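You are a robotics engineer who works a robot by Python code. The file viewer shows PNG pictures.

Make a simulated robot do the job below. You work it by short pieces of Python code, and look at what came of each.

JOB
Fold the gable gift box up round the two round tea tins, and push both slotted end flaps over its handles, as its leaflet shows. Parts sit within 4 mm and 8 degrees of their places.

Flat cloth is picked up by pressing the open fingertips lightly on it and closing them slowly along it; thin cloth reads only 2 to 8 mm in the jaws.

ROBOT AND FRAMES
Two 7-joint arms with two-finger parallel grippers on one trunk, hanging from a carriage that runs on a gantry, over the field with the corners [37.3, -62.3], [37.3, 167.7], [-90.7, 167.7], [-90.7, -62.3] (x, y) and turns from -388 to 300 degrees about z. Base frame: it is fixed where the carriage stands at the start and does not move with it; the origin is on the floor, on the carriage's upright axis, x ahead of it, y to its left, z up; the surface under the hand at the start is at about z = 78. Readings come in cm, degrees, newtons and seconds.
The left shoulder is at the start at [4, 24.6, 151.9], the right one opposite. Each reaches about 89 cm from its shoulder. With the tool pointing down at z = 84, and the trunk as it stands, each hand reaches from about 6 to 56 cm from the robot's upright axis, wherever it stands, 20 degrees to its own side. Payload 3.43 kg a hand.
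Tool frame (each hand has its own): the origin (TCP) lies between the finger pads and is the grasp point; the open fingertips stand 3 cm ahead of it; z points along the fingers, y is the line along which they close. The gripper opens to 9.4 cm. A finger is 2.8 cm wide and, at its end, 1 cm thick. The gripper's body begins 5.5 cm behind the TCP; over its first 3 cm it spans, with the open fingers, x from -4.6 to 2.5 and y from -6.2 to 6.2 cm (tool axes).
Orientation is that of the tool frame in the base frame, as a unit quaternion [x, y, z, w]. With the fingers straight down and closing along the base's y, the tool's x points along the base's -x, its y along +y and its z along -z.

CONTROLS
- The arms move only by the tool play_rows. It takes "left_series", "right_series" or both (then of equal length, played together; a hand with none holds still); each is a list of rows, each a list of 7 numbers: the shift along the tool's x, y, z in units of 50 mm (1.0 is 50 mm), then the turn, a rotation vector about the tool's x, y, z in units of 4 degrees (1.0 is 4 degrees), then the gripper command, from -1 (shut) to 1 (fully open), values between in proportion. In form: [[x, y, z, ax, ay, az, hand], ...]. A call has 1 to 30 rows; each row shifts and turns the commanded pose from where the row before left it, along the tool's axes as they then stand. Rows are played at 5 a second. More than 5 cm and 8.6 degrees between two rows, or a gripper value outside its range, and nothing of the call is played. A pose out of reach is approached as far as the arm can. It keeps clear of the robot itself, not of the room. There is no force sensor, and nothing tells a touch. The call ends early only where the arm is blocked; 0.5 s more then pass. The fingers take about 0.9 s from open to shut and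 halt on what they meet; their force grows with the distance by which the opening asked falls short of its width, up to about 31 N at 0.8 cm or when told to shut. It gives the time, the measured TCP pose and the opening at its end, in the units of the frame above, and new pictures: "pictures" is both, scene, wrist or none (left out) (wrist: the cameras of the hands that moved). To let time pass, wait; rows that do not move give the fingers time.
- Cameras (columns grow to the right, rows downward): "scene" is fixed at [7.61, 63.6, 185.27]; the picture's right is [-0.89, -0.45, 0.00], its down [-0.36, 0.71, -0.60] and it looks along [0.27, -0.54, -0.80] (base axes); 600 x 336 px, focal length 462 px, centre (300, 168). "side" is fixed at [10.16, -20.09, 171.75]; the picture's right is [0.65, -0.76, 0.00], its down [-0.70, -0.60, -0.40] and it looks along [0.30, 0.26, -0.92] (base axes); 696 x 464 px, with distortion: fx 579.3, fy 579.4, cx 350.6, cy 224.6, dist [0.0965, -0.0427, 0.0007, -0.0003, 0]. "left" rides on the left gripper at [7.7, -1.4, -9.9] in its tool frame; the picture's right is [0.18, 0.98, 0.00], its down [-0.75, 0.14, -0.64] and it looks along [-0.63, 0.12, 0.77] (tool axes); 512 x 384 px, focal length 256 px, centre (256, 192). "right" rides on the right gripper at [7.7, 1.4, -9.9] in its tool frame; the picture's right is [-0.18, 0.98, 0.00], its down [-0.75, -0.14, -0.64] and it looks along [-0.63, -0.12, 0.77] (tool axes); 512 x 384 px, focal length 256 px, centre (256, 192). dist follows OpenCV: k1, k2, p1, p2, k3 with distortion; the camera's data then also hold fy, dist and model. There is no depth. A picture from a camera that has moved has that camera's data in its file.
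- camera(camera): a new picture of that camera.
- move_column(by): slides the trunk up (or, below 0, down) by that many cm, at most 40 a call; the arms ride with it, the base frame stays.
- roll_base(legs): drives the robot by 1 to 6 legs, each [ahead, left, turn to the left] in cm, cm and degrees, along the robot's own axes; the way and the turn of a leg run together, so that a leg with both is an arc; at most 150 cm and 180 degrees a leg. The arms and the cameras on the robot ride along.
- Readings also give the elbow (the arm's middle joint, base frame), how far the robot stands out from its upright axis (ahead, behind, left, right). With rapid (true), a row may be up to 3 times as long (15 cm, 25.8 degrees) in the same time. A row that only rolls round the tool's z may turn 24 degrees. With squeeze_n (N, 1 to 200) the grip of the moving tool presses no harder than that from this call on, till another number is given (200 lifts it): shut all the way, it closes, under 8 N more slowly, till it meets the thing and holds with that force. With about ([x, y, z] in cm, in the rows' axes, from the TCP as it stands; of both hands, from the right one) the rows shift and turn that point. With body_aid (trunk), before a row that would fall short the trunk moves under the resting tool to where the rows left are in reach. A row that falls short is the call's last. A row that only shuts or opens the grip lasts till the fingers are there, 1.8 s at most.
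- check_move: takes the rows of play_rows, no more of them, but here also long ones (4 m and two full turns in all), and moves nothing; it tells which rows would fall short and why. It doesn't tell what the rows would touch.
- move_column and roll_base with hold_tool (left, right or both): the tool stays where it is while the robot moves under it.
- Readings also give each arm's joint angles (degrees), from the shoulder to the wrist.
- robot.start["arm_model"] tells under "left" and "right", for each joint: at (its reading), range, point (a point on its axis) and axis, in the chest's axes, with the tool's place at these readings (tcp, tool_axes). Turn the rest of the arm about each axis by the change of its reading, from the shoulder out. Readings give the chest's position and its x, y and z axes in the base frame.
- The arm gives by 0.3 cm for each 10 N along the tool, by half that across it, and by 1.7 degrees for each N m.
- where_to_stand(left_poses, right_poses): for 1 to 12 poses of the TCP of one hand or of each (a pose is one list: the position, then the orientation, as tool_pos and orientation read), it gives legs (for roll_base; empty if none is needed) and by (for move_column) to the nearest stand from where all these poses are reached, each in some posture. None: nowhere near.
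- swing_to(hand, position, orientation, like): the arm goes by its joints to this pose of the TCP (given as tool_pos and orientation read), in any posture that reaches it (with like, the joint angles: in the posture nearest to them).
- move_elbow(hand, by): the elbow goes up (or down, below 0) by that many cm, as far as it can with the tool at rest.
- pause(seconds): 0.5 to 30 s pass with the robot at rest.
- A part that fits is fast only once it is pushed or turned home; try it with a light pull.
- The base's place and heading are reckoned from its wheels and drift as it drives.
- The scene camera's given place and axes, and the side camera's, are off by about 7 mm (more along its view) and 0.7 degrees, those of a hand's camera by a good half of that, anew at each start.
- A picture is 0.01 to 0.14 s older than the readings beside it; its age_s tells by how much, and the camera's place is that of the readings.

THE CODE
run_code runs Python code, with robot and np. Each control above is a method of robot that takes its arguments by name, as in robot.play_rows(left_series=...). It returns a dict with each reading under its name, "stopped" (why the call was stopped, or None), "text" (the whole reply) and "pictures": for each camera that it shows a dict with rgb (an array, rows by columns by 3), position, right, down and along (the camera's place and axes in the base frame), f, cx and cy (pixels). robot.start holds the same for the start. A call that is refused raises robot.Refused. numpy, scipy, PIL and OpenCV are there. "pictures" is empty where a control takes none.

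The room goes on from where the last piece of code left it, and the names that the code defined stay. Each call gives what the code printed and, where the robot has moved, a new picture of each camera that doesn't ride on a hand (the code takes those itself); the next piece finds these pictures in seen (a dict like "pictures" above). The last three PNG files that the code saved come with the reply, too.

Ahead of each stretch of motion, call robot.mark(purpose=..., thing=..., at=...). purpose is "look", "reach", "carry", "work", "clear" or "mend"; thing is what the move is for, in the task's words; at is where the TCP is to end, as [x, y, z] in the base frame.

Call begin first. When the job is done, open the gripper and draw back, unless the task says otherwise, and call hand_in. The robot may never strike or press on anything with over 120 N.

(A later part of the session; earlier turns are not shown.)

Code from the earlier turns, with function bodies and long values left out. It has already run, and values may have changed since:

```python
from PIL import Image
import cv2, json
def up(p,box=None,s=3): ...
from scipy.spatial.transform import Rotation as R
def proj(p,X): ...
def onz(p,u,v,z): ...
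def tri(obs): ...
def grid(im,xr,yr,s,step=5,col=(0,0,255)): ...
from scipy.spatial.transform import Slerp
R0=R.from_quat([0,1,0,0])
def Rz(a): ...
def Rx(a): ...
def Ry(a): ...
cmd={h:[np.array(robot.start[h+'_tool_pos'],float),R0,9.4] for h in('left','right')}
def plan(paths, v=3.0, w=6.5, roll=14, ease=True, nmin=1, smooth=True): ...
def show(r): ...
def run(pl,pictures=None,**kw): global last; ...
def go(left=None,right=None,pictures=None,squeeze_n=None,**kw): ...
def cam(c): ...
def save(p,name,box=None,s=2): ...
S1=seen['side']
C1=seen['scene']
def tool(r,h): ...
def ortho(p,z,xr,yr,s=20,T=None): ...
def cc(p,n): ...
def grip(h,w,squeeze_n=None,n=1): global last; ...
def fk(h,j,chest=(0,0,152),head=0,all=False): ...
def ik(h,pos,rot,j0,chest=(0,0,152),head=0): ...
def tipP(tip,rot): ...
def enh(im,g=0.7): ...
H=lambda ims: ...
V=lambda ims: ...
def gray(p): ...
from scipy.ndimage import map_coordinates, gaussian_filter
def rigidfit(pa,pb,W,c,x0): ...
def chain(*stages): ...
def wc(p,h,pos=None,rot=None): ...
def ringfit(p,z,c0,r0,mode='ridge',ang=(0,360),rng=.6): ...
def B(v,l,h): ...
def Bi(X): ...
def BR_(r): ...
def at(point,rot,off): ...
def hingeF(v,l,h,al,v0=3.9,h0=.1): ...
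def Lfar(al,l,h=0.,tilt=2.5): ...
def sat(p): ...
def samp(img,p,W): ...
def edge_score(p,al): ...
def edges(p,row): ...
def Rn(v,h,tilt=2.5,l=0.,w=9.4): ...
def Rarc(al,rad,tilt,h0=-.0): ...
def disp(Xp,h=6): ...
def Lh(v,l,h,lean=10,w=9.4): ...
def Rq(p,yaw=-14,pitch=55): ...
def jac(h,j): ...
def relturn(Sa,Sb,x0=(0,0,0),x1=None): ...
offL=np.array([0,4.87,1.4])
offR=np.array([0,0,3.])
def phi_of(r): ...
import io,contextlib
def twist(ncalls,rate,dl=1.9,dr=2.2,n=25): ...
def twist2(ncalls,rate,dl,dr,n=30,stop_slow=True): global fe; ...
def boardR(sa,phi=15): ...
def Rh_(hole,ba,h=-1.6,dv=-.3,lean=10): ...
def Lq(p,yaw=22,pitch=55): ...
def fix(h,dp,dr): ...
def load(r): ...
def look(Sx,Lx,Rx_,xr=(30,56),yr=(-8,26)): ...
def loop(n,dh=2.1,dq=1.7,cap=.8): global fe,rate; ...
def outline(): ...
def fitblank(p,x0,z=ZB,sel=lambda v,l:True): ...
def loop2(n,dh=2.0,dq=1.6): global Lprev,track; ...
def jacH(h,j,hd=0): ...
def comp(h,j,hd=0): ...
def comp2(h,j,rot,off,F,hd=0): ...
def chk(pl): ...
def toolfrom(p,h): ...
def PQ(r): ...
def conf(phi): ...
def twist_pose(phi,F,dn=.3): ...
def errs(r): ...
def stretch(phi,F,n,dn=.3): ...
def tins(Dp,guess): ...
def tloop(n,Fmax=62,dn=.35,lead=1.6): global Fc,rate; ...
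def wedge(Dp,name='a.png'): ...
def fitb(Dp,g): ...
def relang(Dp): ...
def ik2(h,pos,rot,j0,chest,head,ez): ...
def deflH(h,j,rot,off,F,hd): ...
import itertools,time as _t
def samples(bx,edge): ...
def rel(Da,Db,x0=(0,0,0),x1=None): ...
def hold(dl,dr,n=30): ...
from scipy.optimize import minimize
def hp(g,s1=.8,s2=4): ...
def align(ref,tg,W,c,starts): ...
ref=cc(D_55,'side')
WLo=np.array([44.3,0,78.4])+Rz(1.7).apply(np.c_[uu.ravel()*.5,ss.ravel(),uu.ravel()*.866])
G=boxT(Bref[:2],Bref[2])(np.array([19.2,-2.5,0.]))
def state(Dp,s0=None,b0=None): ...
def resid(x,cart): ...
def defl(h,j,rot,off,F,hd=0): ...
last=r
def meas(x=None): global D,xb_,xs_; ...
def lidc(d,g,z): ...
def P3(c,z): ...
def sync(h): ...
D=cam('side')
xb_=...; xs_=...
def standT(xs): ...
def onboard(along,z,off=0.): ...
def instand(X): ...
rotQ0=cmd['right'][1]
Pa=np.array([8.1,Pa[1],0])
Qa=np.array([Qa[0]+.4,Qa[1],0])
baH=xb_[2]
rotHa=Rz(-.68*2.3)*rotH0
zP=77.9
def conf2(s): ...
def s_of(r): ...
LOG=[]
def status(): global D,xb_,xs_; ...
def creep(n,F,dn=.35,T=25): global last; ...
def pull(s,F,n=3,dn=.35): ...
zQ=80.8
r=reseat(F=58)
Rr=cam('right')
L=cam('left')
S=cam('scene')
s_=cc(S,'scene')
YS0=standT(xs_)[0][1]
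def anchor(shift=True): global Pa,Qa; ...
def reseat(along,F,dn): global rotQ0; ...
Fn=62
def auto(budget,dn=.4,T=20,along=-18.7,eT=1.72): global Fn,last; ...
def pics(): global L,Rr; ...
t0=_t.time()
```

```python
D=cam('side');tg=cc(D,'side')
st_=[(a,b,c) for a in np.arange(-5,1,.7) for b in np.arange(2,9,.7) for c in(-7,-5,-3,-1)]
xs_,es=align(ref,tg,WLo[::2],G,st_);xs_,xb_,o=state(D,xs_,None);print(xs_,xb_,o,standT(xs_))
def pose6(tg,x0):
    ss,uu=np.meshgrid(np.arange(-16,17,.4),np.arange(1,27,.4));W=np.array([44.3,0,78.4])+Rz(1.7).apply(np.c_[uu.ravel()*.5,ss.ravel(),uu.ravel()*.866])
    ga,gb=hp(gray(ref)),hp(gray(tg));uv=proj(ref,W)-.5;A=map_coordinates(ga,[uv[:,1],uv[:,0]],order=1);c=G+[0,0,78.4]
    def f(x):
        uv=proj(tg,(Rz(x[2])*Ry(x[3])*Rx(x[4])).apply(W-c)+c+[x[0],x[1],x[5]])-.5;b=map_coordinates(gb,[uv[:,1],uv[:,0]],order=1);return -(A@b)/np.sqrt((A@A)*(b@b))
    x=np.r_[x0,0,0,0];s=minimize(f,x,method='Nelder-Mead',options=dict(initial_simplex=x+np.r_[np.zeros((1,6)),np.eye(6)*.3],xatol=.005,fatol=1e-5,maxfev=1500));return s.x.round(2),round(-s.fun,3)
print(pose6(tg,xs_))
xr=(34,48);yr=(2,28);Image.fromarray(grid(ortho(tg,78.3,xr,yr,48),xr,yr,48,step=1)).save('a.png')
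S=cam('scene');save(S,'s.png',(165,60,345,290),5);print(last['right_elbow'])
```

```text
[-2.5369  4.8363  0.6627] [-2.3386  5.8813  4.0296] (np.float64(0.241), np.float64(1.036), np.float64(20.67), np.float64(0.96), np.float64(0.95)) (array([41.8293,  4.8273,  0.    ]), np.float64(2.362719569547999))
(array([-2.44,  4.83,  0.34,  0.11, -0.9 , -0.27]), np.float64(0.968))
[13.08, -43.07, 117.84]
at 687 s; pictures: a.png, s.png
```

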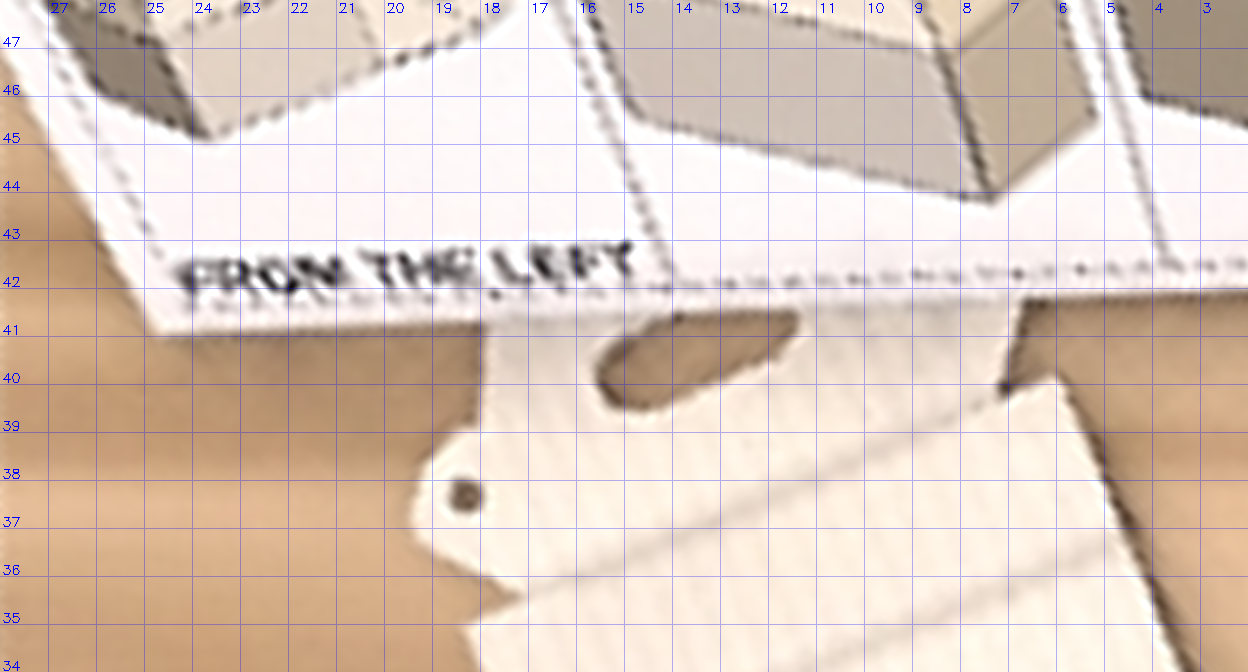

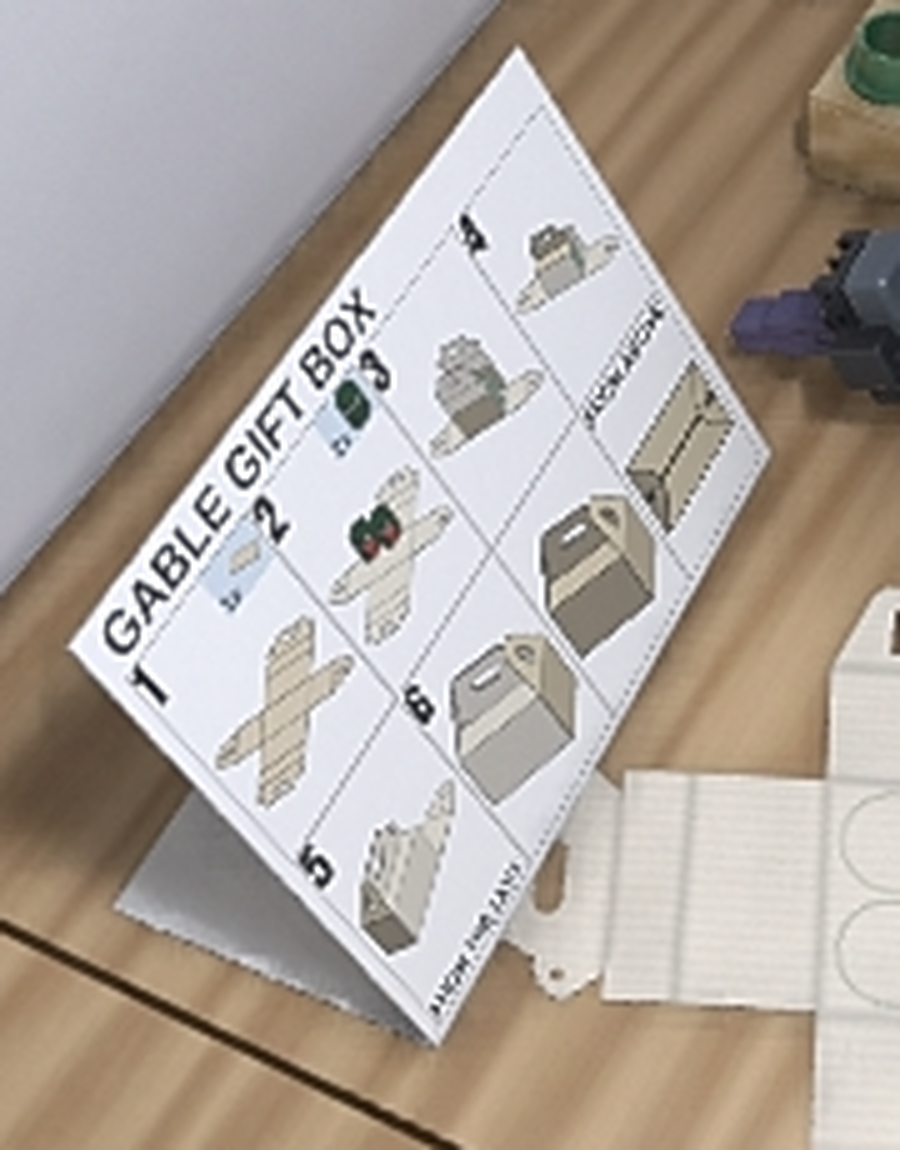

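```python
o_,an=standT(xs_);print(o_,an)
SL=19.95   # the stand's left end, along its edge, in the reference frame
cornerL=o_+Rz(an).apply([0,SL,0]);print(cornerL)
rotE0=R.from_matrix(np.array([[.5,0,.866],[-.866,0,.5],[0,-1,0]]).T)
def LE(cor,an,out=0.,h=7.9,w=3.,roll=0.):
    # left hand on the board's left edge; cor = front left corner (x,y,lift); out = palm's distance from the edge
    Rm=Rz(an)*Rx(roll);return [np.array([cor[0],cor[1],78.3+cor[2]])+Rm.apply([h*.577+.2,out-5.5,h]),Rm*rotE0,w]
def pq(w): return [float(x) for x in w[0]]+[float(x) for x in w[1].as_quat()]
Lp=[LE(cornerL,an,10),LE(cornerL,an,0),LE(cornerL+[0,-14,3],an,0,roll=4)]
rotV=Rz(0)*Rx(8)*R0
Rp_=[[np.array([40,4.,84]),rotV,0],[np.array([40,10.,81.6]),rotV,0]]
print(robot.where_to_stand(left_poses=[pq(w) for w in Lp],right_poses=[pq(w) for w in Rp_]))
for chx,chy,cz in((-14.9,0,133),(-3,6,133),(0,8,133),(0,0,133),(-3,6,140)):
    o=[]
    for w in Lp:
        j,e=ik('left',w[0],w[1],np.array([30,30,-70,70,0,-60,0.]),(chx,chy,cz));o.append((j.round(0).tolist(),round(e,1)))
    j,e=ik('right',Rp_[0][0],Rp_[0][1],np.array([30,20,-70,70,0,-60,0.]),(chx,chy,cz));print((chx,chy,cz),*o,'R',j.round(0),round(e,1),sep='\n   ')
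```

```text
[41.8293  4.8273  0.    ] 2.362719569547999
[41.0068 24.7603  0.    ]
{'stopped': None, 'text': 'legs: [[7.5, 0.0, 0.0]]\nby: -30.0', 'legs': [[7.5, 0.0, 0.0]], 'by': -30.0, 'pictures': {}}
(-14.9, 0, 133)
   ([50.0, 24.0, -88.0, 10.0, -0.0, 92.0, -100.0], np.float64(13.5))
   ([50.0, 16.0, -88.0, 10.0, -0.0, 88.0, -100.0], np.float64(8.7))
   ([53.0, 5.0, -92.0, 11.0, 0.0, 79.0, -97.0], np.float64(0.8))
   R
   [ 31. -16. -15.  55. -23. -85.  44.]
   0.0
(-3, 6, 133)
   ([41.0, 38.0, -93.0, 43.0, 31.0, 82.0, -81.0], np.float64(0.0))
   ([45.0, 34.0, -101.0, 52.0, 30.0, 68.0, -83.0], np.float64(0.0))
   ([50.0, 28.0, -100.0, 66.0, 11.0, 47.0, -96.0], np.float64(0.0))
   R
   [  6.  -8. -28.  91.  25. -97.   4.]
   0.0
(0, 8, 133)
   ([42.0, 42.0, -100.0, 54.0, 35.0, 74.0, -81.0], np.float64(0.0))
   ([45.0, 37.0, -102.0, 62.0, 25.0, 62.0, -90.0], np.float64(0.0))
   ([48.0, 29.0, -99.0, 72.0, 9.0, 42.0, -100.0], np.float64(0.0))
   R
   [  1.  -4. -29.  98.  28. -98.   2.]
   0.0
(0, 0, 133)
   ([37.0, 43.0, -89.0, 43.0, 30.0, 88.0, -82.0], np.float64(0.0))
   ([43.0, 41.0, -101.0, 55.0, 34.0, 72.0, -82.0], np.float64(0.0))
   ([48.0, 38.0, -99.0, 74.0, 9.0, 49.0, -100.0], np.float64(0.0))
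   R
   [  5.  -9. -36.  90.  23. -95.  14.]
   0.0
(-3, 6, 140)
   ([39.0, 20.0, -88.0, 10.0, 0.0, 96.0, -110.0], np.float64(2.9))
   ([39.0, 16.0, -88.0, 19.0, 5.0, 86.0, -106.0], np.float64(0.0))
   ([44.0, 16.0, -102.0, 43.0, 21.0, 57.0, -91.0], np.float64(0.0))
   R
   [  5.  -9. -19.  80.  -5. -85.  25.]
   0.0
at 690 s; pictures: scene, side
```

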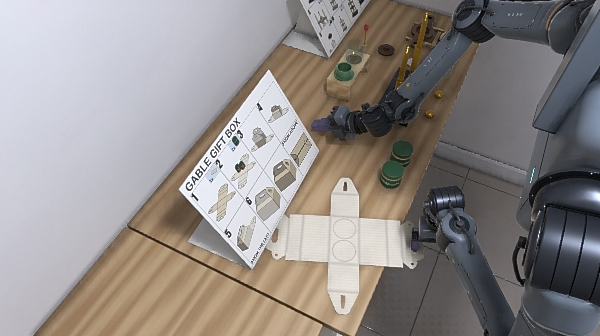

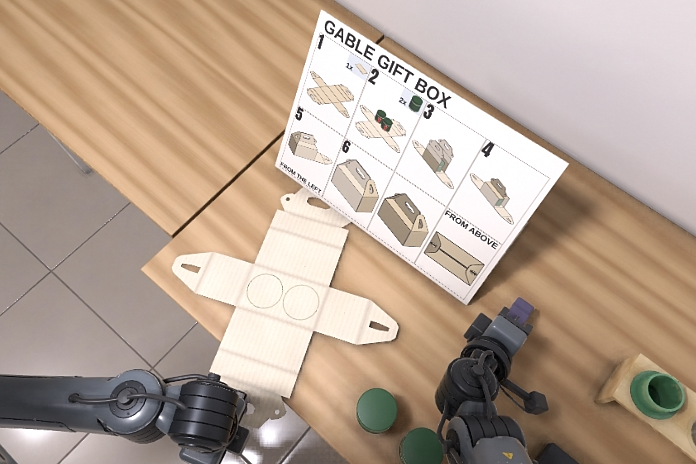

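```python
CH=np.array(last['chest position']);SH=np.array([15.,6,0])
sync('left');sync('right')
pL,rL,_=cmd['left'];pR,rR,_=cmd['right'];jl=np.array(last['left_joint angles'])
w0=[pL+rL.apply([0,0,-4]),rL,9.4];j0,e=ik('left',w0[0],w0[1],jl,CH)
wE=LE(cornerL+[0,0,1.5],an,13);wE[0]=wE[0]-SH
j1,e=ik('left',wE[0],wE[1],np.array([42,42,-100,54,35,74,-81.]),CH);print(j0.round(0),j1.round(0),e,wE[0])
WP=[]
for t in np.linspace(0,1,7)[1:]:
    p,q,pts=fk('left',j0+(j1-j0)*t,CH,0,True);print(p.round(0),q.apply([0,0,1]).round(2),q.apply([1,0,0]).round(2),pts[3].round(0));WP.append([p,q])
# keep the joint-space orientations, but go on a direct line
path=[w0]+[[w0[0]+(wE[0]-w0[0])*t+np.array([7,2,9])*np.sin(np.pi*t),q,9.4-6*t] for t,(p,q) in zip(np.linspace(0,1,7)[1:],WP)]
plL=chain(({'left':[w0]},dict(v=1.5,ease=False)),({'left':path[1:],'right':[[pR+(np.array([25,-2,89])-pR)*t+[-2*np.sin(np.pi*t),0,3*np.sin(np.pi*t)],Slerp([0,1],R.concatenate([rR,rotV]))(t),0] for t in np.linspace(0,1,7)[1:]]},dict(v=3,w=7)))
chk(plL)
```

```text
[ -11.    9.  -56.  113.    4. -104.  -18.] [ 40.  47. -95.  54.  30.  80. -83.] 0.000560914801594218 [30.4519 26.4501 87.7   ]
[11. -4. 78.] [ 0.22 -0.18 -0.96] [-0.07  0.98 -0.2 ] [-11.  31. 100.]
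[19. -3. 75.] [ 0.51 -0.37 -0.78] [ 0.28  0.92 -0.25] [ -6.  34. 101.]
[27.  1. 75.] [ 0.65 -0.56 -0.5 ] [ 0.61  0.79 -0.08] [ -2.  38. 103.]
[31.  7. 78.] [ 0.61 -0.76 -0.22] [0.79 0.56 0.25] [  1.  41. 106.]
[33. 15. 83.] [ 0.39 -0.92 -0.03] [0.74 0.29 0.61] [  4.  44. 109.]
[30. 26. 88.] [ 0.04 -1.   -0.  ] [0.5  0.02 0.87] [  5.  47. 114.]
31 left hand would fall short: row 2, 3, 4 (row 2: the arm would meet the robot's body; short by 0.8 cm and 0.0 degrees; another posture of the arm reaches the last pose; with body_aid the robot looks for a place from which the rows are in reach)
at 692 s; pictures: scene, side
```

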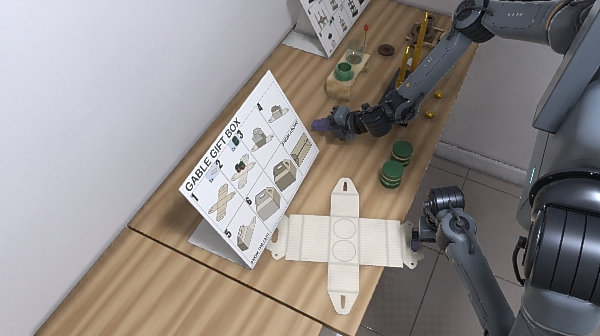

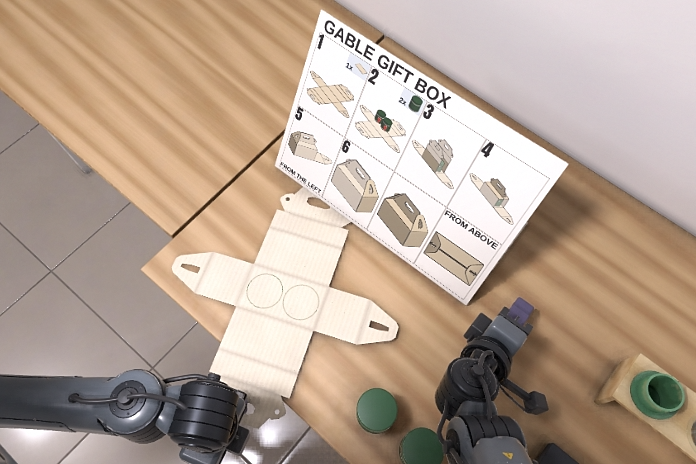

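```python
tipL=pL+rL.apply([0,5.35,3]);print(tipL,rL.apply([0,0,1]),jl)
ax=Rz(23).apply([0,1,0])
for up_,un in((2.9,0),(2.9,5),(2.9,9),(2.9,13)):
    r0=R.from_rotvec(-np.radians(un)*ax)*rL
    w0=[at(tipL+rL.apply([0,0,-up_]),r0,[0,5.35,3]),r0,9.4]
    path=[w0]+[[w0[0]+(wE[0]-w0[0])*t+np.array([7,2,5])*np.sin(np.pi*t),q,9.4-6*t] for t,(p,q) in zip(np.linspace(0,1,7)[1:],WP)]
    plL=chain(({'left':[w0]},dict(v=1.2,ease=False)),({'left':path[1:],'right':[[pR+(np.array([25,-2,89])-pR)*t+[-2*np.sin(np.pi*t),0,3*np.sin(np.pi*t)],Slerp([0,1],R.concatenate([rR,rotV]))(t),0] for t in np.linspace(0,1,7)[1:]]},dict(v=3,w=7.5)))
    if chk(plL): break
for w in plL['left'][:14]: print((w[0]+w[1].apply([0,w[2]/2+.6,3])).round(1),(w[0]+w[1].apply([0,-w[2]/2-.6,3])).round(1))
print([round(float(np.linalg.norm(a[0]-b[0]))) for a,b in zip(plL['left'],plL['right'])])
```

```text
[ 6.8612  0.0435 75.9262] [-0.1214  0.0152 -0.9925] [-13.7   8.4 -51.8 107.5  -5.4 -97.4 -13. ]
29 left hand would fall short: row 3 (row 3: the arm would meet the robot's body; short by 0.9 cm and 0.0 degrees; another posture of the arm reaches the last pose; with body_aid the robot looks for a place from which the rows are in reach)
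29 every row is in reach
[ 6.9  0.  76.9] [-3.  -3.5 77.7]
[ 7.1 -0.  77.8] [-2.9 -3.5 78.4]
[ 7.2 -0.  78.8] [-2.8 -3.5 79. ]
[ 8.5  0.5 79.5] [-1.5 -2.6 79.4]
[11.   1.6 80.8] [ 1.1 -0.8 80.1]
[13.3  2.6 82.1] [ 3.7  0.9 80.8]
[15.5  3.6 83.3] [ 6.1  2.5 81.4]
[17.5  4.7 84.6] [ 8.6  4.1 81.9]
[19.4  5.7 85.9] [11.   5.7 82.4]
[21.2  6.7 87.1] [13.4  7.1 82.9]
[22.6  7.7 88.2] [15.6  8.4 83.3]
[23.9  8.6 89.2] [17.7  9.8 83.7]
[25.1  9.5 90.1] [19.7 11.  84.2]
[26.1 10.5 90.9] [21.6 12.2 84.6]
[49, 48, 48, 47, 44, 42, 39, 37, 35, 34, 32, 31, 30, 30, 29, 29, 29, 28, 28, 28, 28, 28, 28, 29, 29, 29, 29, 29, 29]
at 694 s; pictures: scene, side
```

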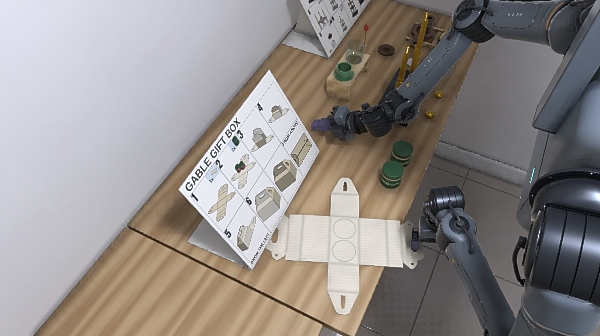

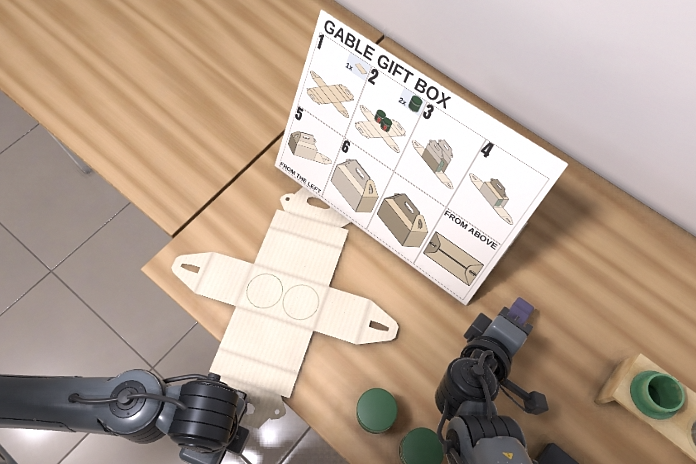

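```python
for up_,un in((3.7,7),(3.7,11),(3.3,9),(2.9,5)):
    r0=R.from_rotvec(-np.radians(un)*ax)*rL
    w0=[at(tipL+rL.apply([0,0,-up_]),r0,[0,5.35,3]),r0,9.4]
    path=[w0]+[[w0[0]+(wE[0]-w0[0])*t+np.array([7,2,5])*np.sin(np.pi*t),q,9.4-6*t] for t,(p,q) in zip(np.linspace(0,1,7)[1:],WP)]
    plL=chain(({'left':[w0]},dict(v=1.2,ease=False)),({'left':path[1:],'right':[[pR+(np.array([25,-2,89])-pR)*t+[-2*np.sin(np.pi*t),0,3*np.sin(np.pi*t)],Slerp([0,1],R.concatenate([rR,rotV]))(t),0] for t in np.linspace(0,1,7)[1:]]},dict(v=3,w=7.5)))
    if chk(plL): break
print(up_,un)
robot.mark(purpose='mend',thing='leaflet stand',at=[float(x) for x in wE[0]])
r=run(plL);print(r['text']);pics()
D=cam('side');xs_,xb_,o=state(D,xs_,xb_);print(xs_,xb_,o)
```

```text
29 every row is in reach
3.7 7
left [30.36 26.56 87.73] err [-0.0919  0.1099  0.03  ] rot err [0.4 0.2 0.4] w 3.82 j [40.3, 49.0, -89.9, 58.2, 9.5, 78.6, -100.1]
right [25.05 -2.38 89.  ] err [ 0.05 -0.38  0.  ] rot err [-0.1 -0.1  0.2] w 0.02 j [0.1, -9.8, -21.6, 103.8, -7.0, -104.6, 28.2]
t 704.5 stopped None chest [-14.74, 0.01, 133.15]
time: 704.5
left_tool_pos: [30.36, 26.56, 87.73]
left_orientation: [0.623, -0.339, 0.366, 0.602]
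left_gripper_width: 3.82
left_joint angles: [40.3, 49.0, -89.9, 58.2, 9.5, 78.6, -100.1]
left_elbow: [5.04, 48.07, 114.75]
right_tool_pos: [25.05, -2.38, 89.0]
right_orientation: [-0.002, 0.998, 0.069, 0.001]
right_gripper_width: 0.02
right_joint angles: [0.1, -9.8, -21.6, 103.8, -7.0, -104.6, 28.2]
right_elbow: [-7.61, -17.63, 100.0]
left joints allow a turn about the tool's z of: [130.0, -290.0]
right joints allow a turn about the tool's z of: [190.0, 0.0]
trunk travel left (down, up): [-56.5, 21.6]
robot x, y, heading: [-14.67, 0.25, -0.1]
stands out: [52.3, 9.4, 54.8, 31.2]
chest position: [-14.74, 0.01, 133.15]
chest axes: [[1.0, -0.0013, 0.0], [0.0013, 1.0, 0.0], [0.0, 0.0, 1.0]]
[-2.6444  5.1708  0.0344] [-2.3598  6.1528  4.5608] (np.float64(0.314), np.float64(0.973), np.float64(21.83), np.float64(0.96), np.float64(0.74))
at 705 s; pictures: scene, side, b.png
```

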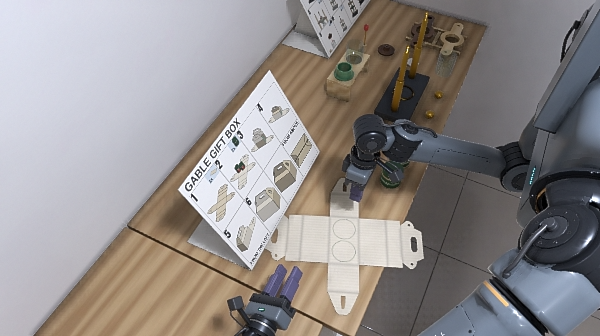

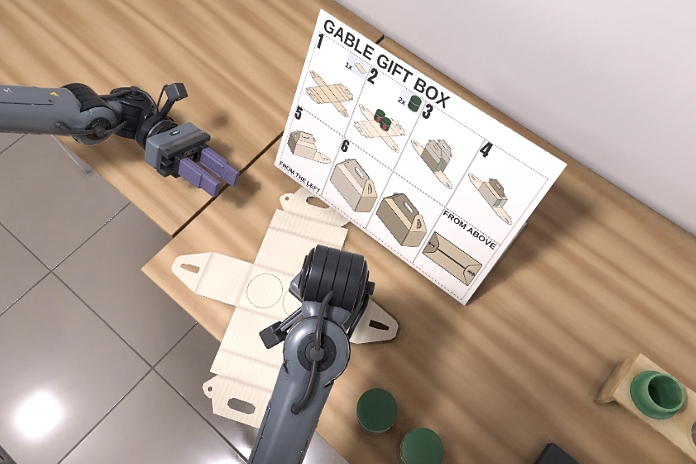

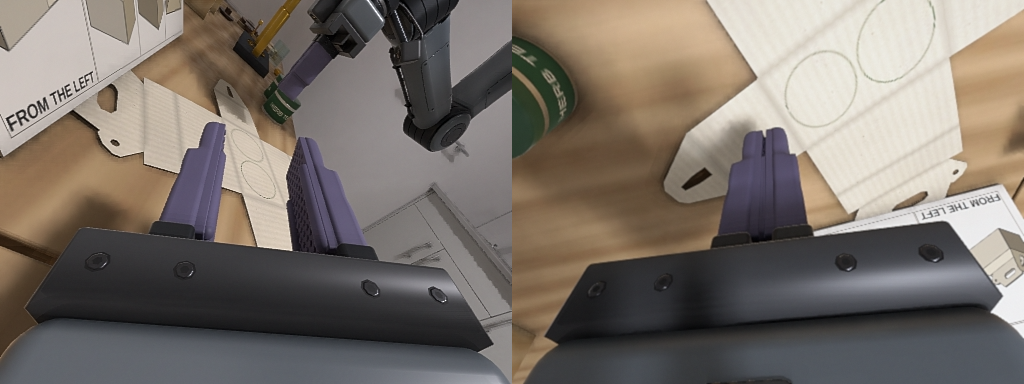

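```python
robot.mark(purpose='mend',thing='leaflet stand',at=[45.4,32.5,87.7])
before={h:tool(last,h) for h in('left','right')}
r=robot.roll_base(legs=[[15.,6.,0.]]);last=r;print(r['text'])
for h in('left','right'):
    p,q=tool(r,h);print(h,p-before[h][0]);cmd[h][0]=(p*2+cmd[h][0]+SH)/3;cmd[h][1]=q
D=cam('side');xs_,xb_,o=state(D,xs_,xb_);print(xs_,xb_,o)
Rr=cam('right');L=cam('left');Image.fromarray(H([np.array(up(L,None,1.5)),np.array(up(Rr,None,1.5))])).save('b.png')
```

```text
time: 707.5
left_tool_pos: [45.48, 32.3, 87.71]
left_orientation: [0.623, -0.34, 0.366, 0.602]
left_gripper_width: 3.41
left_joint angles: [40.4, 49.0, -90.0, 58.1, 9.6, 78.7, -100.2]
left_elbow: [20.37, 53.64, 114.31]
right_tool_pos: [40.24, 3.53, 89.15]
right_orientation: [-0.001, 0.998, 0.069, 0.001]
right_gripper_width: 0.02
right_joint angles: [1.4, -6.9, -26.2, 103.8, 5.8, -104.8, 20.6]
right_elbow: [7.74, -13.41, 99.65]
trunk travel left (down, up): [-56.5, 21.6]
robot x, y, heading: [0.46, 5.87, -0.1]
stands out: [52.3, 9.4, 54.8, 31.0]
chest position: [0.23, 5.92, 133.29]
chest axes: [[1.0, -0.0028, 0.0004], [0.0028, 1.0, 0.0002], [-0.0004, -0.0002, 1.0]]
left [15.12  5.74 -0.02]
right [15.19  5.91  0.15]
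[-2.6321  5.1722 -0.0605] [-2.2054  6.2154  5.3041] (np.float64(0.456), np.float64(1.031), np.float64(22.66), np.float64(0.53), np.float64(0.54))
at 708 s; pictures: scene, side, b.png
```

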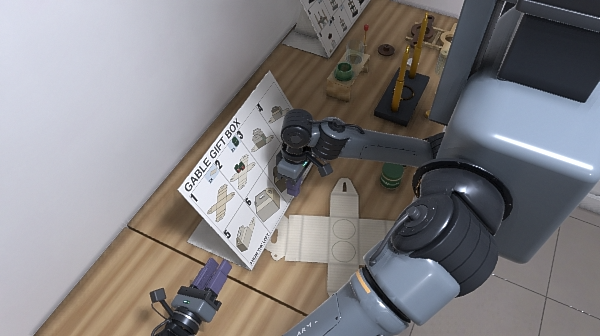

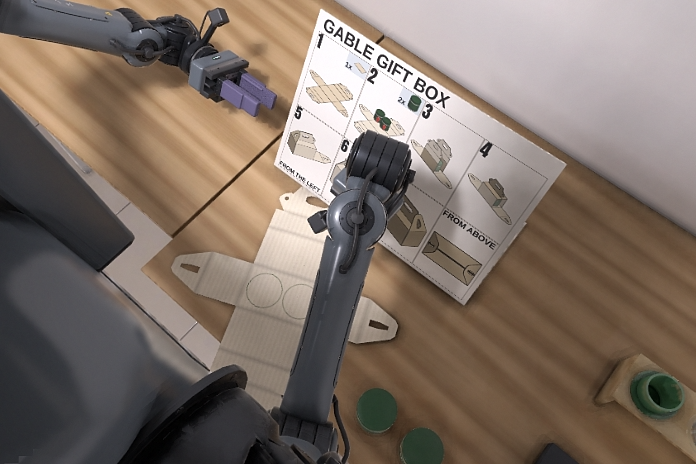

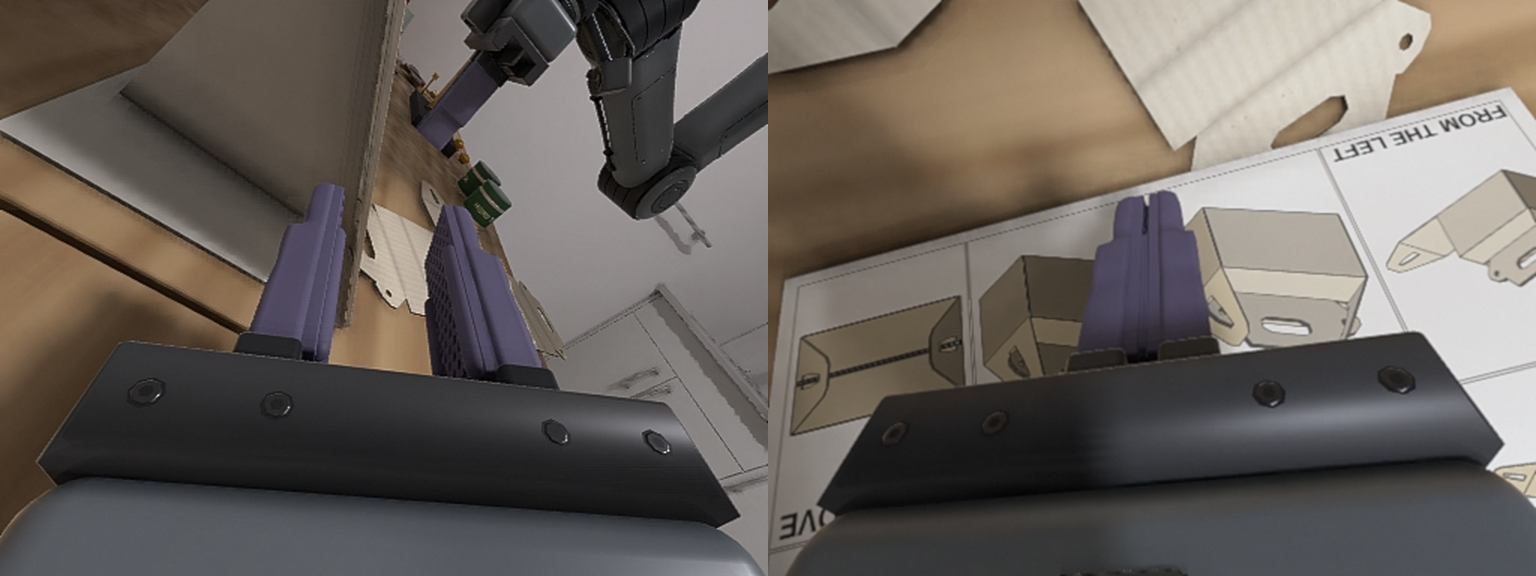

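```python
l_=cc(L,'left');w_=cc(Rr,'right');o_,an=standT(xs_);cornerL=o_+Rz(an).apply([0,SL,0]);print(cornerL,an)
im=np.array(up(L,(130,0,330,260),4))
for h in np.arange(0,16,2.):
    for off,col in((0,(255,0,0)),(.5,(0,255,0))):
        uv=proj(l_,cornerL+[0,0,78.4]+Rz(an).apply([h*.577+off,0,h]));cv2.circle(im,(int((uv[0]-130)*4),int(uv[1]*4)),3,col,-1)
xr=(33,46);yr=(0,27)
Image.fromarray(im).save('a.png');Image.fromarray(grid(ortho(w_,78.35,xr,yr,48),xr,yr,48,step=1)).save('b.png')
```

```text
[41.0911 25.1149  0.    ] 1.6394732158716712
at 708 s; pictures: a.png, b.png
```

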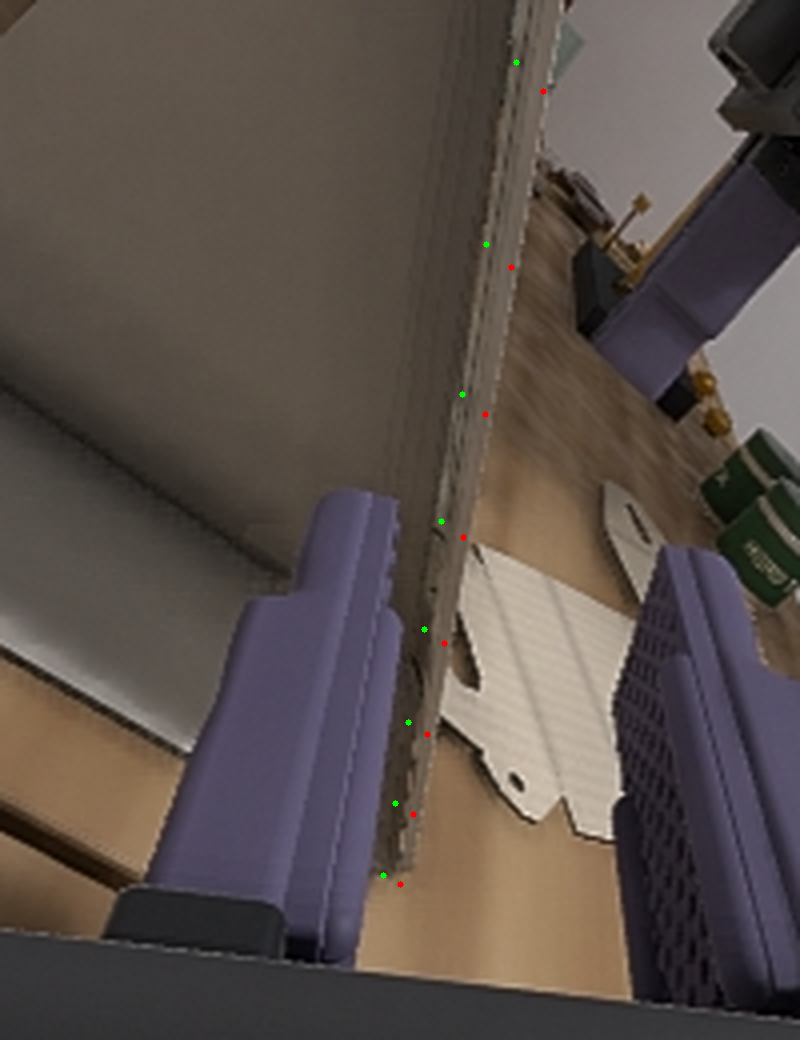

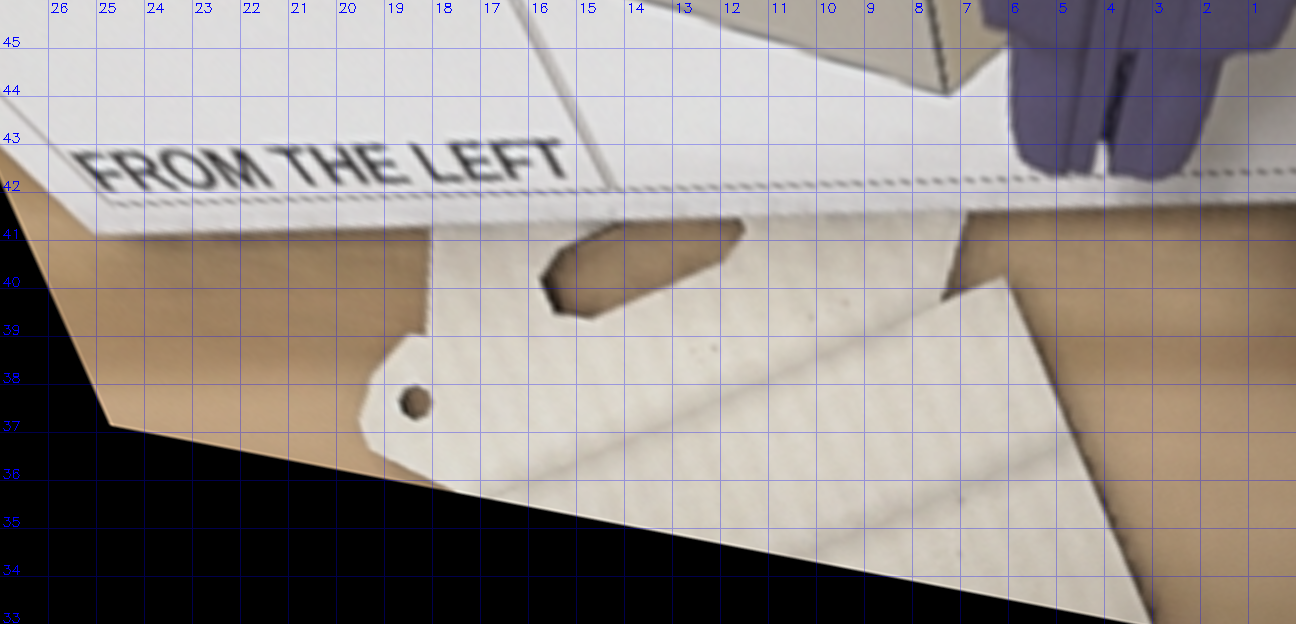

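```python
HE=8.6;an=1.9;cornerL=np.array([41.05,25.1,0])
pl=plan({'left':[LE(cornerL,an,6,HE,3.2),LE(cornerL,an,-.1,HE,3.2)]},v=2)
if chk(pl):
    r=run(pl);r=grip('left',0)
    LIFT=2.7;r=go(left=[LE(cornerL+[0,-.1,LIFT],an,-.1,HE,0,roll=np.degrees(LIFT/41.7))],v=.8)
    Rr=cam('right');L=cam('left');Image.fromarray(H([np.array(up(L,None,1.5)),np.array(up(Rr,None,1.5))])).save('b.png')
```

```text
8 every row is in reach
left [46.5  19.61 86.85] err [ 0.105  -0.0642 -0.05  ] rot err [ 0.   0.  -0.1] w 3.18 j [42.4, 40.4, -93.2, 63.6, 9.7, 65.3, -100.9]
right [40.24  3.52 89.12] err [ 0.08   -0.1667  0.02  ] rot err [0. 0. 0.] w 0.02 j [1.4, -6.9, -26.2, 103.8, 5.8, -104.8, 20.6]
t 712.7 stopped None chest [0.24, 5.93, 133.29]
left [46.49 19.61 86.9 ] err [ 0.095  -0.0642  0.    ] rot err [-0.3  0.3 -0.2] w 0.72 j [42.4, 40.3, -93.1, 63.3, 9.6, 65.7, -100.6]
right [40.24  3.53 89.12] err [ 0.08   -0.1567  0.02  ] rot err [0. 0. 0.] w 0.02 j [1.4, -6.9, -26.2, 103.8, 5.8, -104.7, 20.6]
t 713.7 stopped None chest [0.24, 5.92, 133.29]
left [46.41 18.99 89.13] err [-0.0031 -0.0398 -0.0896] rot err [-0.2 -0.  -0.2] w 0.72 j [47.3, 44.7, -96.7, 72.5, 7.0, 58.4, -101.1]
right [40.22  3.53 89.13] err [ 0.06   -0.1567  0.03  ] rot err [0. 0. 0.] w 0.02 j [1.4, -6.9, -26.2, 103.8, 5.8, -104.8, 20.6]
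t 715.3 stopped None chest [0.23, 5.93, 133.29]
at 715 s; pictures: scene, side, b.png
```

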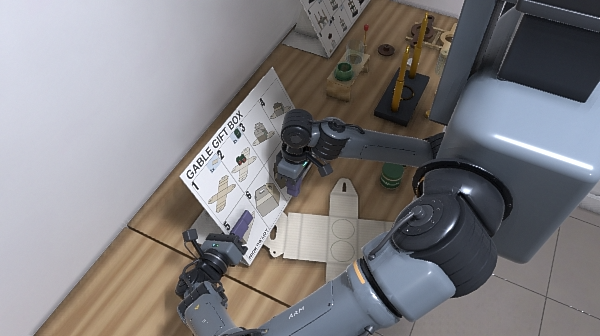

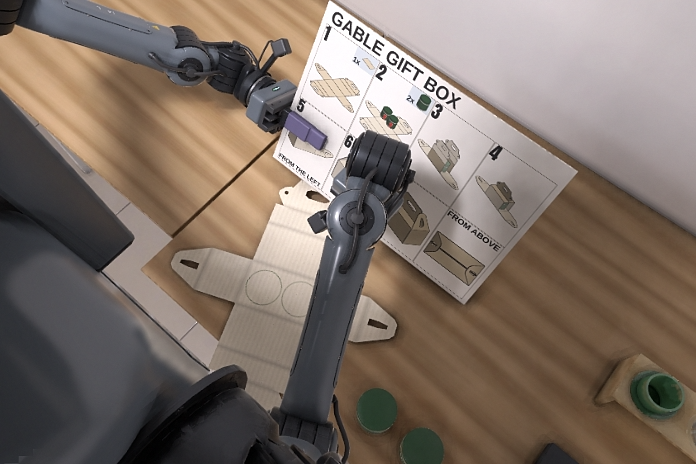

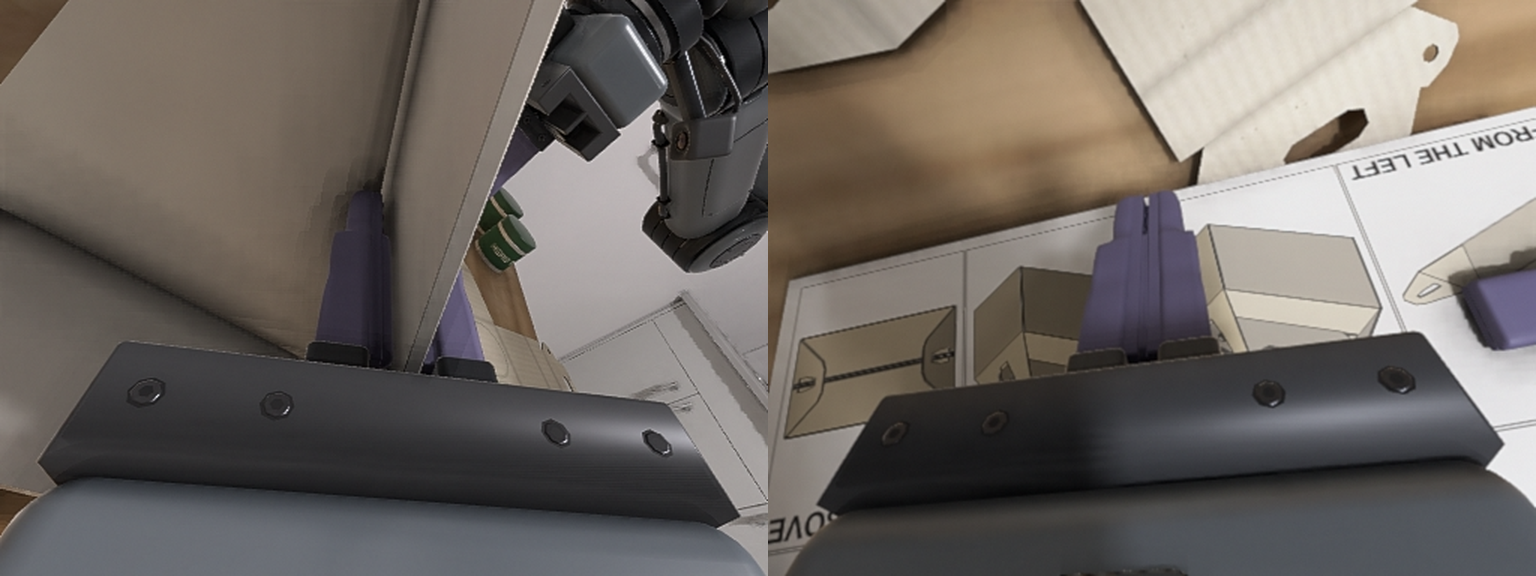

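```python
w_=cc(Rr,'right');S=cam('scene');s_=cc(S,'scene');D=cam('side')
save(Rr,'a.png',(190,0,370,150),6);save(S,'s.png',(255,185,335,265),10)
for z in(78.35,79,79.5,80,80.5): print(z,onz(w_,(1181-768)/1.5,161/1.5,z).round(2),onz(w_,(1198-768)/1.5,187/1.5,z).round(2))
```

```text
78.35 [40.86  6.37 78.35] [42.62  7.14 78.35]
79 [40.59  6.27 79.  ] [42.3   7.02 79.  ]
79.5 [40.39  6.2  79.5 ] [42.06  6.93 79.5 ]
80 [40.19  6.13 80.  ] [41.81  6.84 80.  ]
80.5 [39.99  6.06 80.5 ] [41.57  6.75 80.5 ]
at 718 s; pictures: a.png, s.png
```

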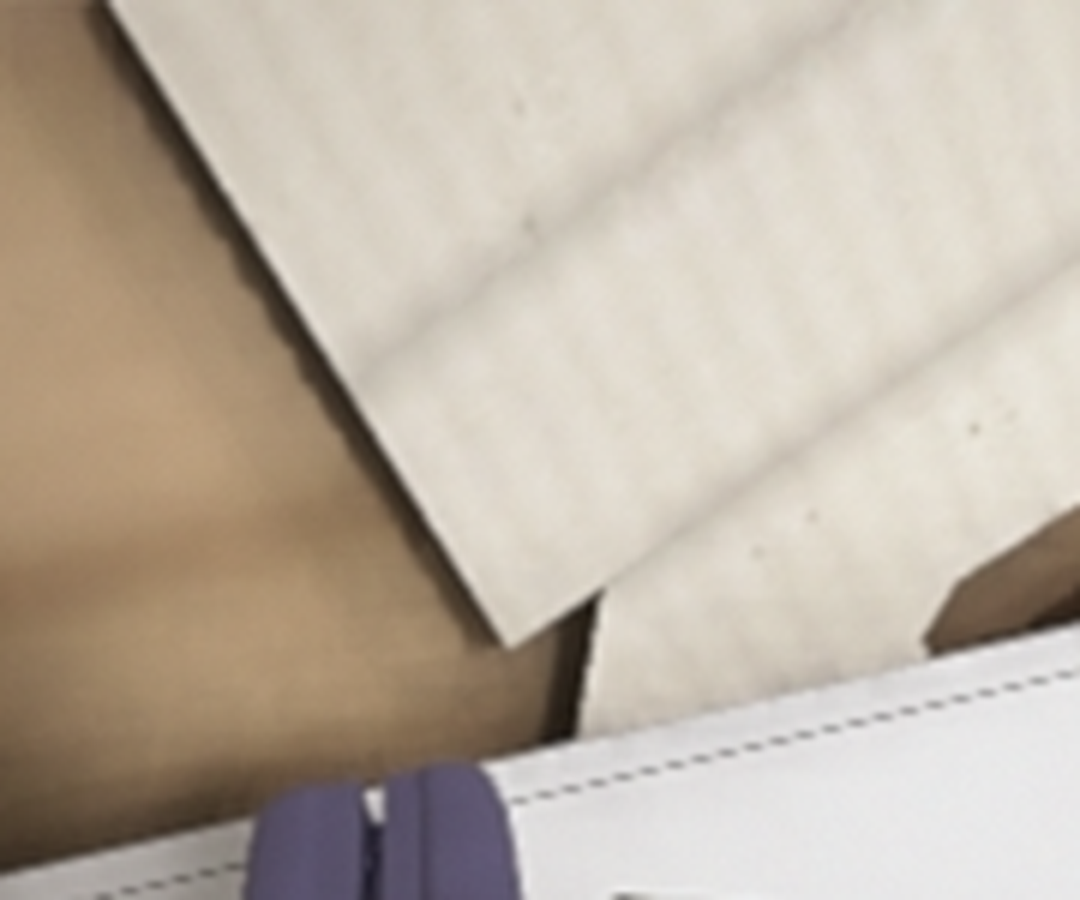

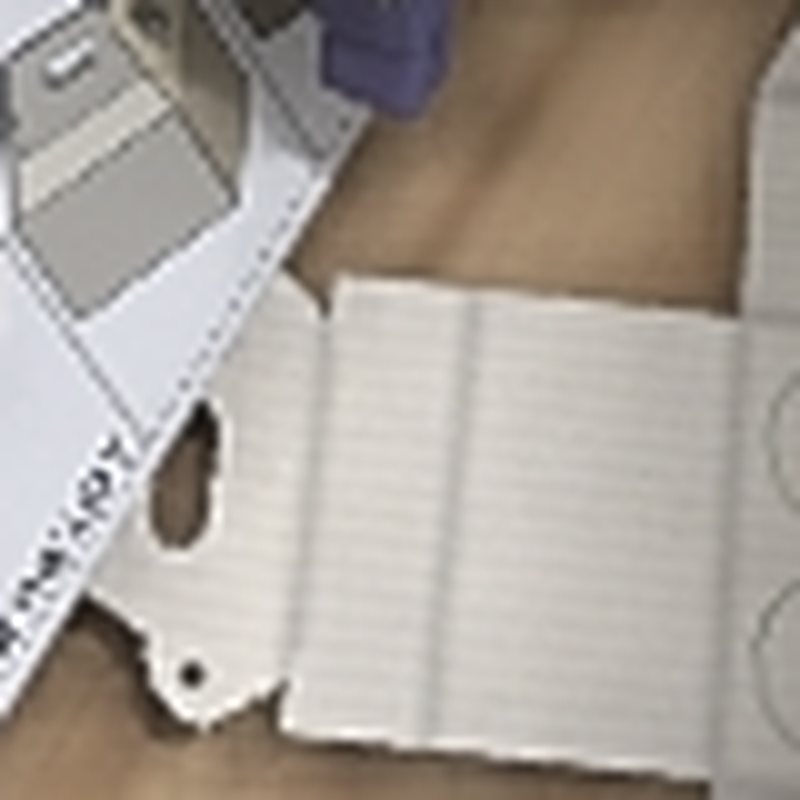

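```python
rotV=Rz(21)*Rx(3)*R0
def RV(x,y,z=78.55): return [at([x,y,z],rotV,offR),rotV,0]
pl=plan({'right':[RV(39.4,2.9,81.5),RV(39.5,3.2),RV(39.7,4.4)]},v=1.5)
if chk(pl):
    robot.mark(purpose='mend',thing='far handle wedged under the leaflet stand',at=[39.8,4.7,81.55])
    r=run(pl);R_t=cam('right')
    L0=[np.array(cmd['left'][0]),cmd['left'][1]];V0=np.array([39.75,4.65,78.55]);uS=Rz(82).apply([1,0,0]);dirS=Rz(an).apply([0,1,0])
    offP=np.array([-3.5,0,-5.5]);offV=np.array([0,1.,1.9])
    def push(s,F,n=4,aL=1.,dz=0.):
        dl=defl('left',last['left_joint angles'],L0[1],offP,F*uS);dr=defl('right',last['right_joint angles'],rotV,offV,-F*uS)
        a=[L0[0]-aL*s*dirS+[0,0,dz]-dl[0],R.from_rotvec(-np.radians(dl[2]))*L0[1],0]
        b=[at(V0+(1-aL)*s*dirS,rotV,offR)-dr[0],R.from_rotvec(-np.radians(dr[2]))*rotV,0]
        pl=plan({'left':[a],'right':[b]},v=.25,nmin=n,ease=False)
        with contextlib.redirect_stdout(io.StringIO()) as o: r=run(pl)
        if r['stopped']: print(r['stopped']);sync('left');sync('right')
        return r
    def s_now(r):
        p,q=tool(r,'right');return float((p+q.apply(offR)-V0)@dirS-(np.array(r['left_tool_pos'])-L0[0])@dirS)
    print([x.round(2) for x in defl('left',last['left_joint angles'],L0[1],offP,50*uS)],[x.round(2) for x in defl('right',last['right_joint angles'],rotV,offV,-50*uS)])
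    r=push(0,35);show(r);print(s_now(r))
    Rr=cam('right');L=cam('left');Image.fromarray(V([H([np.array(up(R_t,None,1.3)),np.array(up(Rr,None,1.3))]),np.array(up(L,None,1.))])).save('b.png')
```

```text
8 every row is in reach
left [46.4  18.95 89.12] err [-0.0131 -0.0798 -0.0996] rot err [-0.2  0.1 -0.1] w 0.72 j [47.3, 44.7, -96.7, 72.5, 7.1, 58.4, -101.1]
right [39.66  4.04 81.67] err [-0.0963 -0.2134  0.1241] rot err [-0.   0.3 -0.1] w 0.02 j [2.4, -5.1, -28.3, 91.7, -1.9, -96.1, 9.4]
t 723.6 stopped None chest [0.23, 5.92, 133.29]
[array([ 0.39,  1.45, -0.23]), array([ 0.36,  1.46, -0.18]), array([ 0.68, -0.55,  0.59]), array([  3.24,  30.57,   0.02, -18.86,  -0.12,  -1.44,  -0.31])] [array([-0.21, -1.04, -0.19]), array([-0.23, -1.05, -0.19]), array([-0.52,  0.93, -0.71]), array([-3.72, 27.11, 14.85, -5.12,  1.96, -6.49, -0.24])]
left [46.24 18.59 89.31] err [ 0.0998  0.5749 -0.07  ] rot err [ 0.4 -0.5 -0. ] w 0.72 j [47.7, 44.6, -97.0, 72.9, 6.8, 58.0, -101.3]
right [39.74  4.52 81.76] err [-0.2139 -0.7083  0.0815] rot err [-0.7  0.4 -0.3] w 0.0 j [3.1, -4.9, -29.7, 91.3, -1.6, -96.0, 10.2]
t 725.0 stopped None chest [0.25, 5.92, 133.29]
0.43192810538258386
at 725 s; pictures: scene, side, b.png
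```

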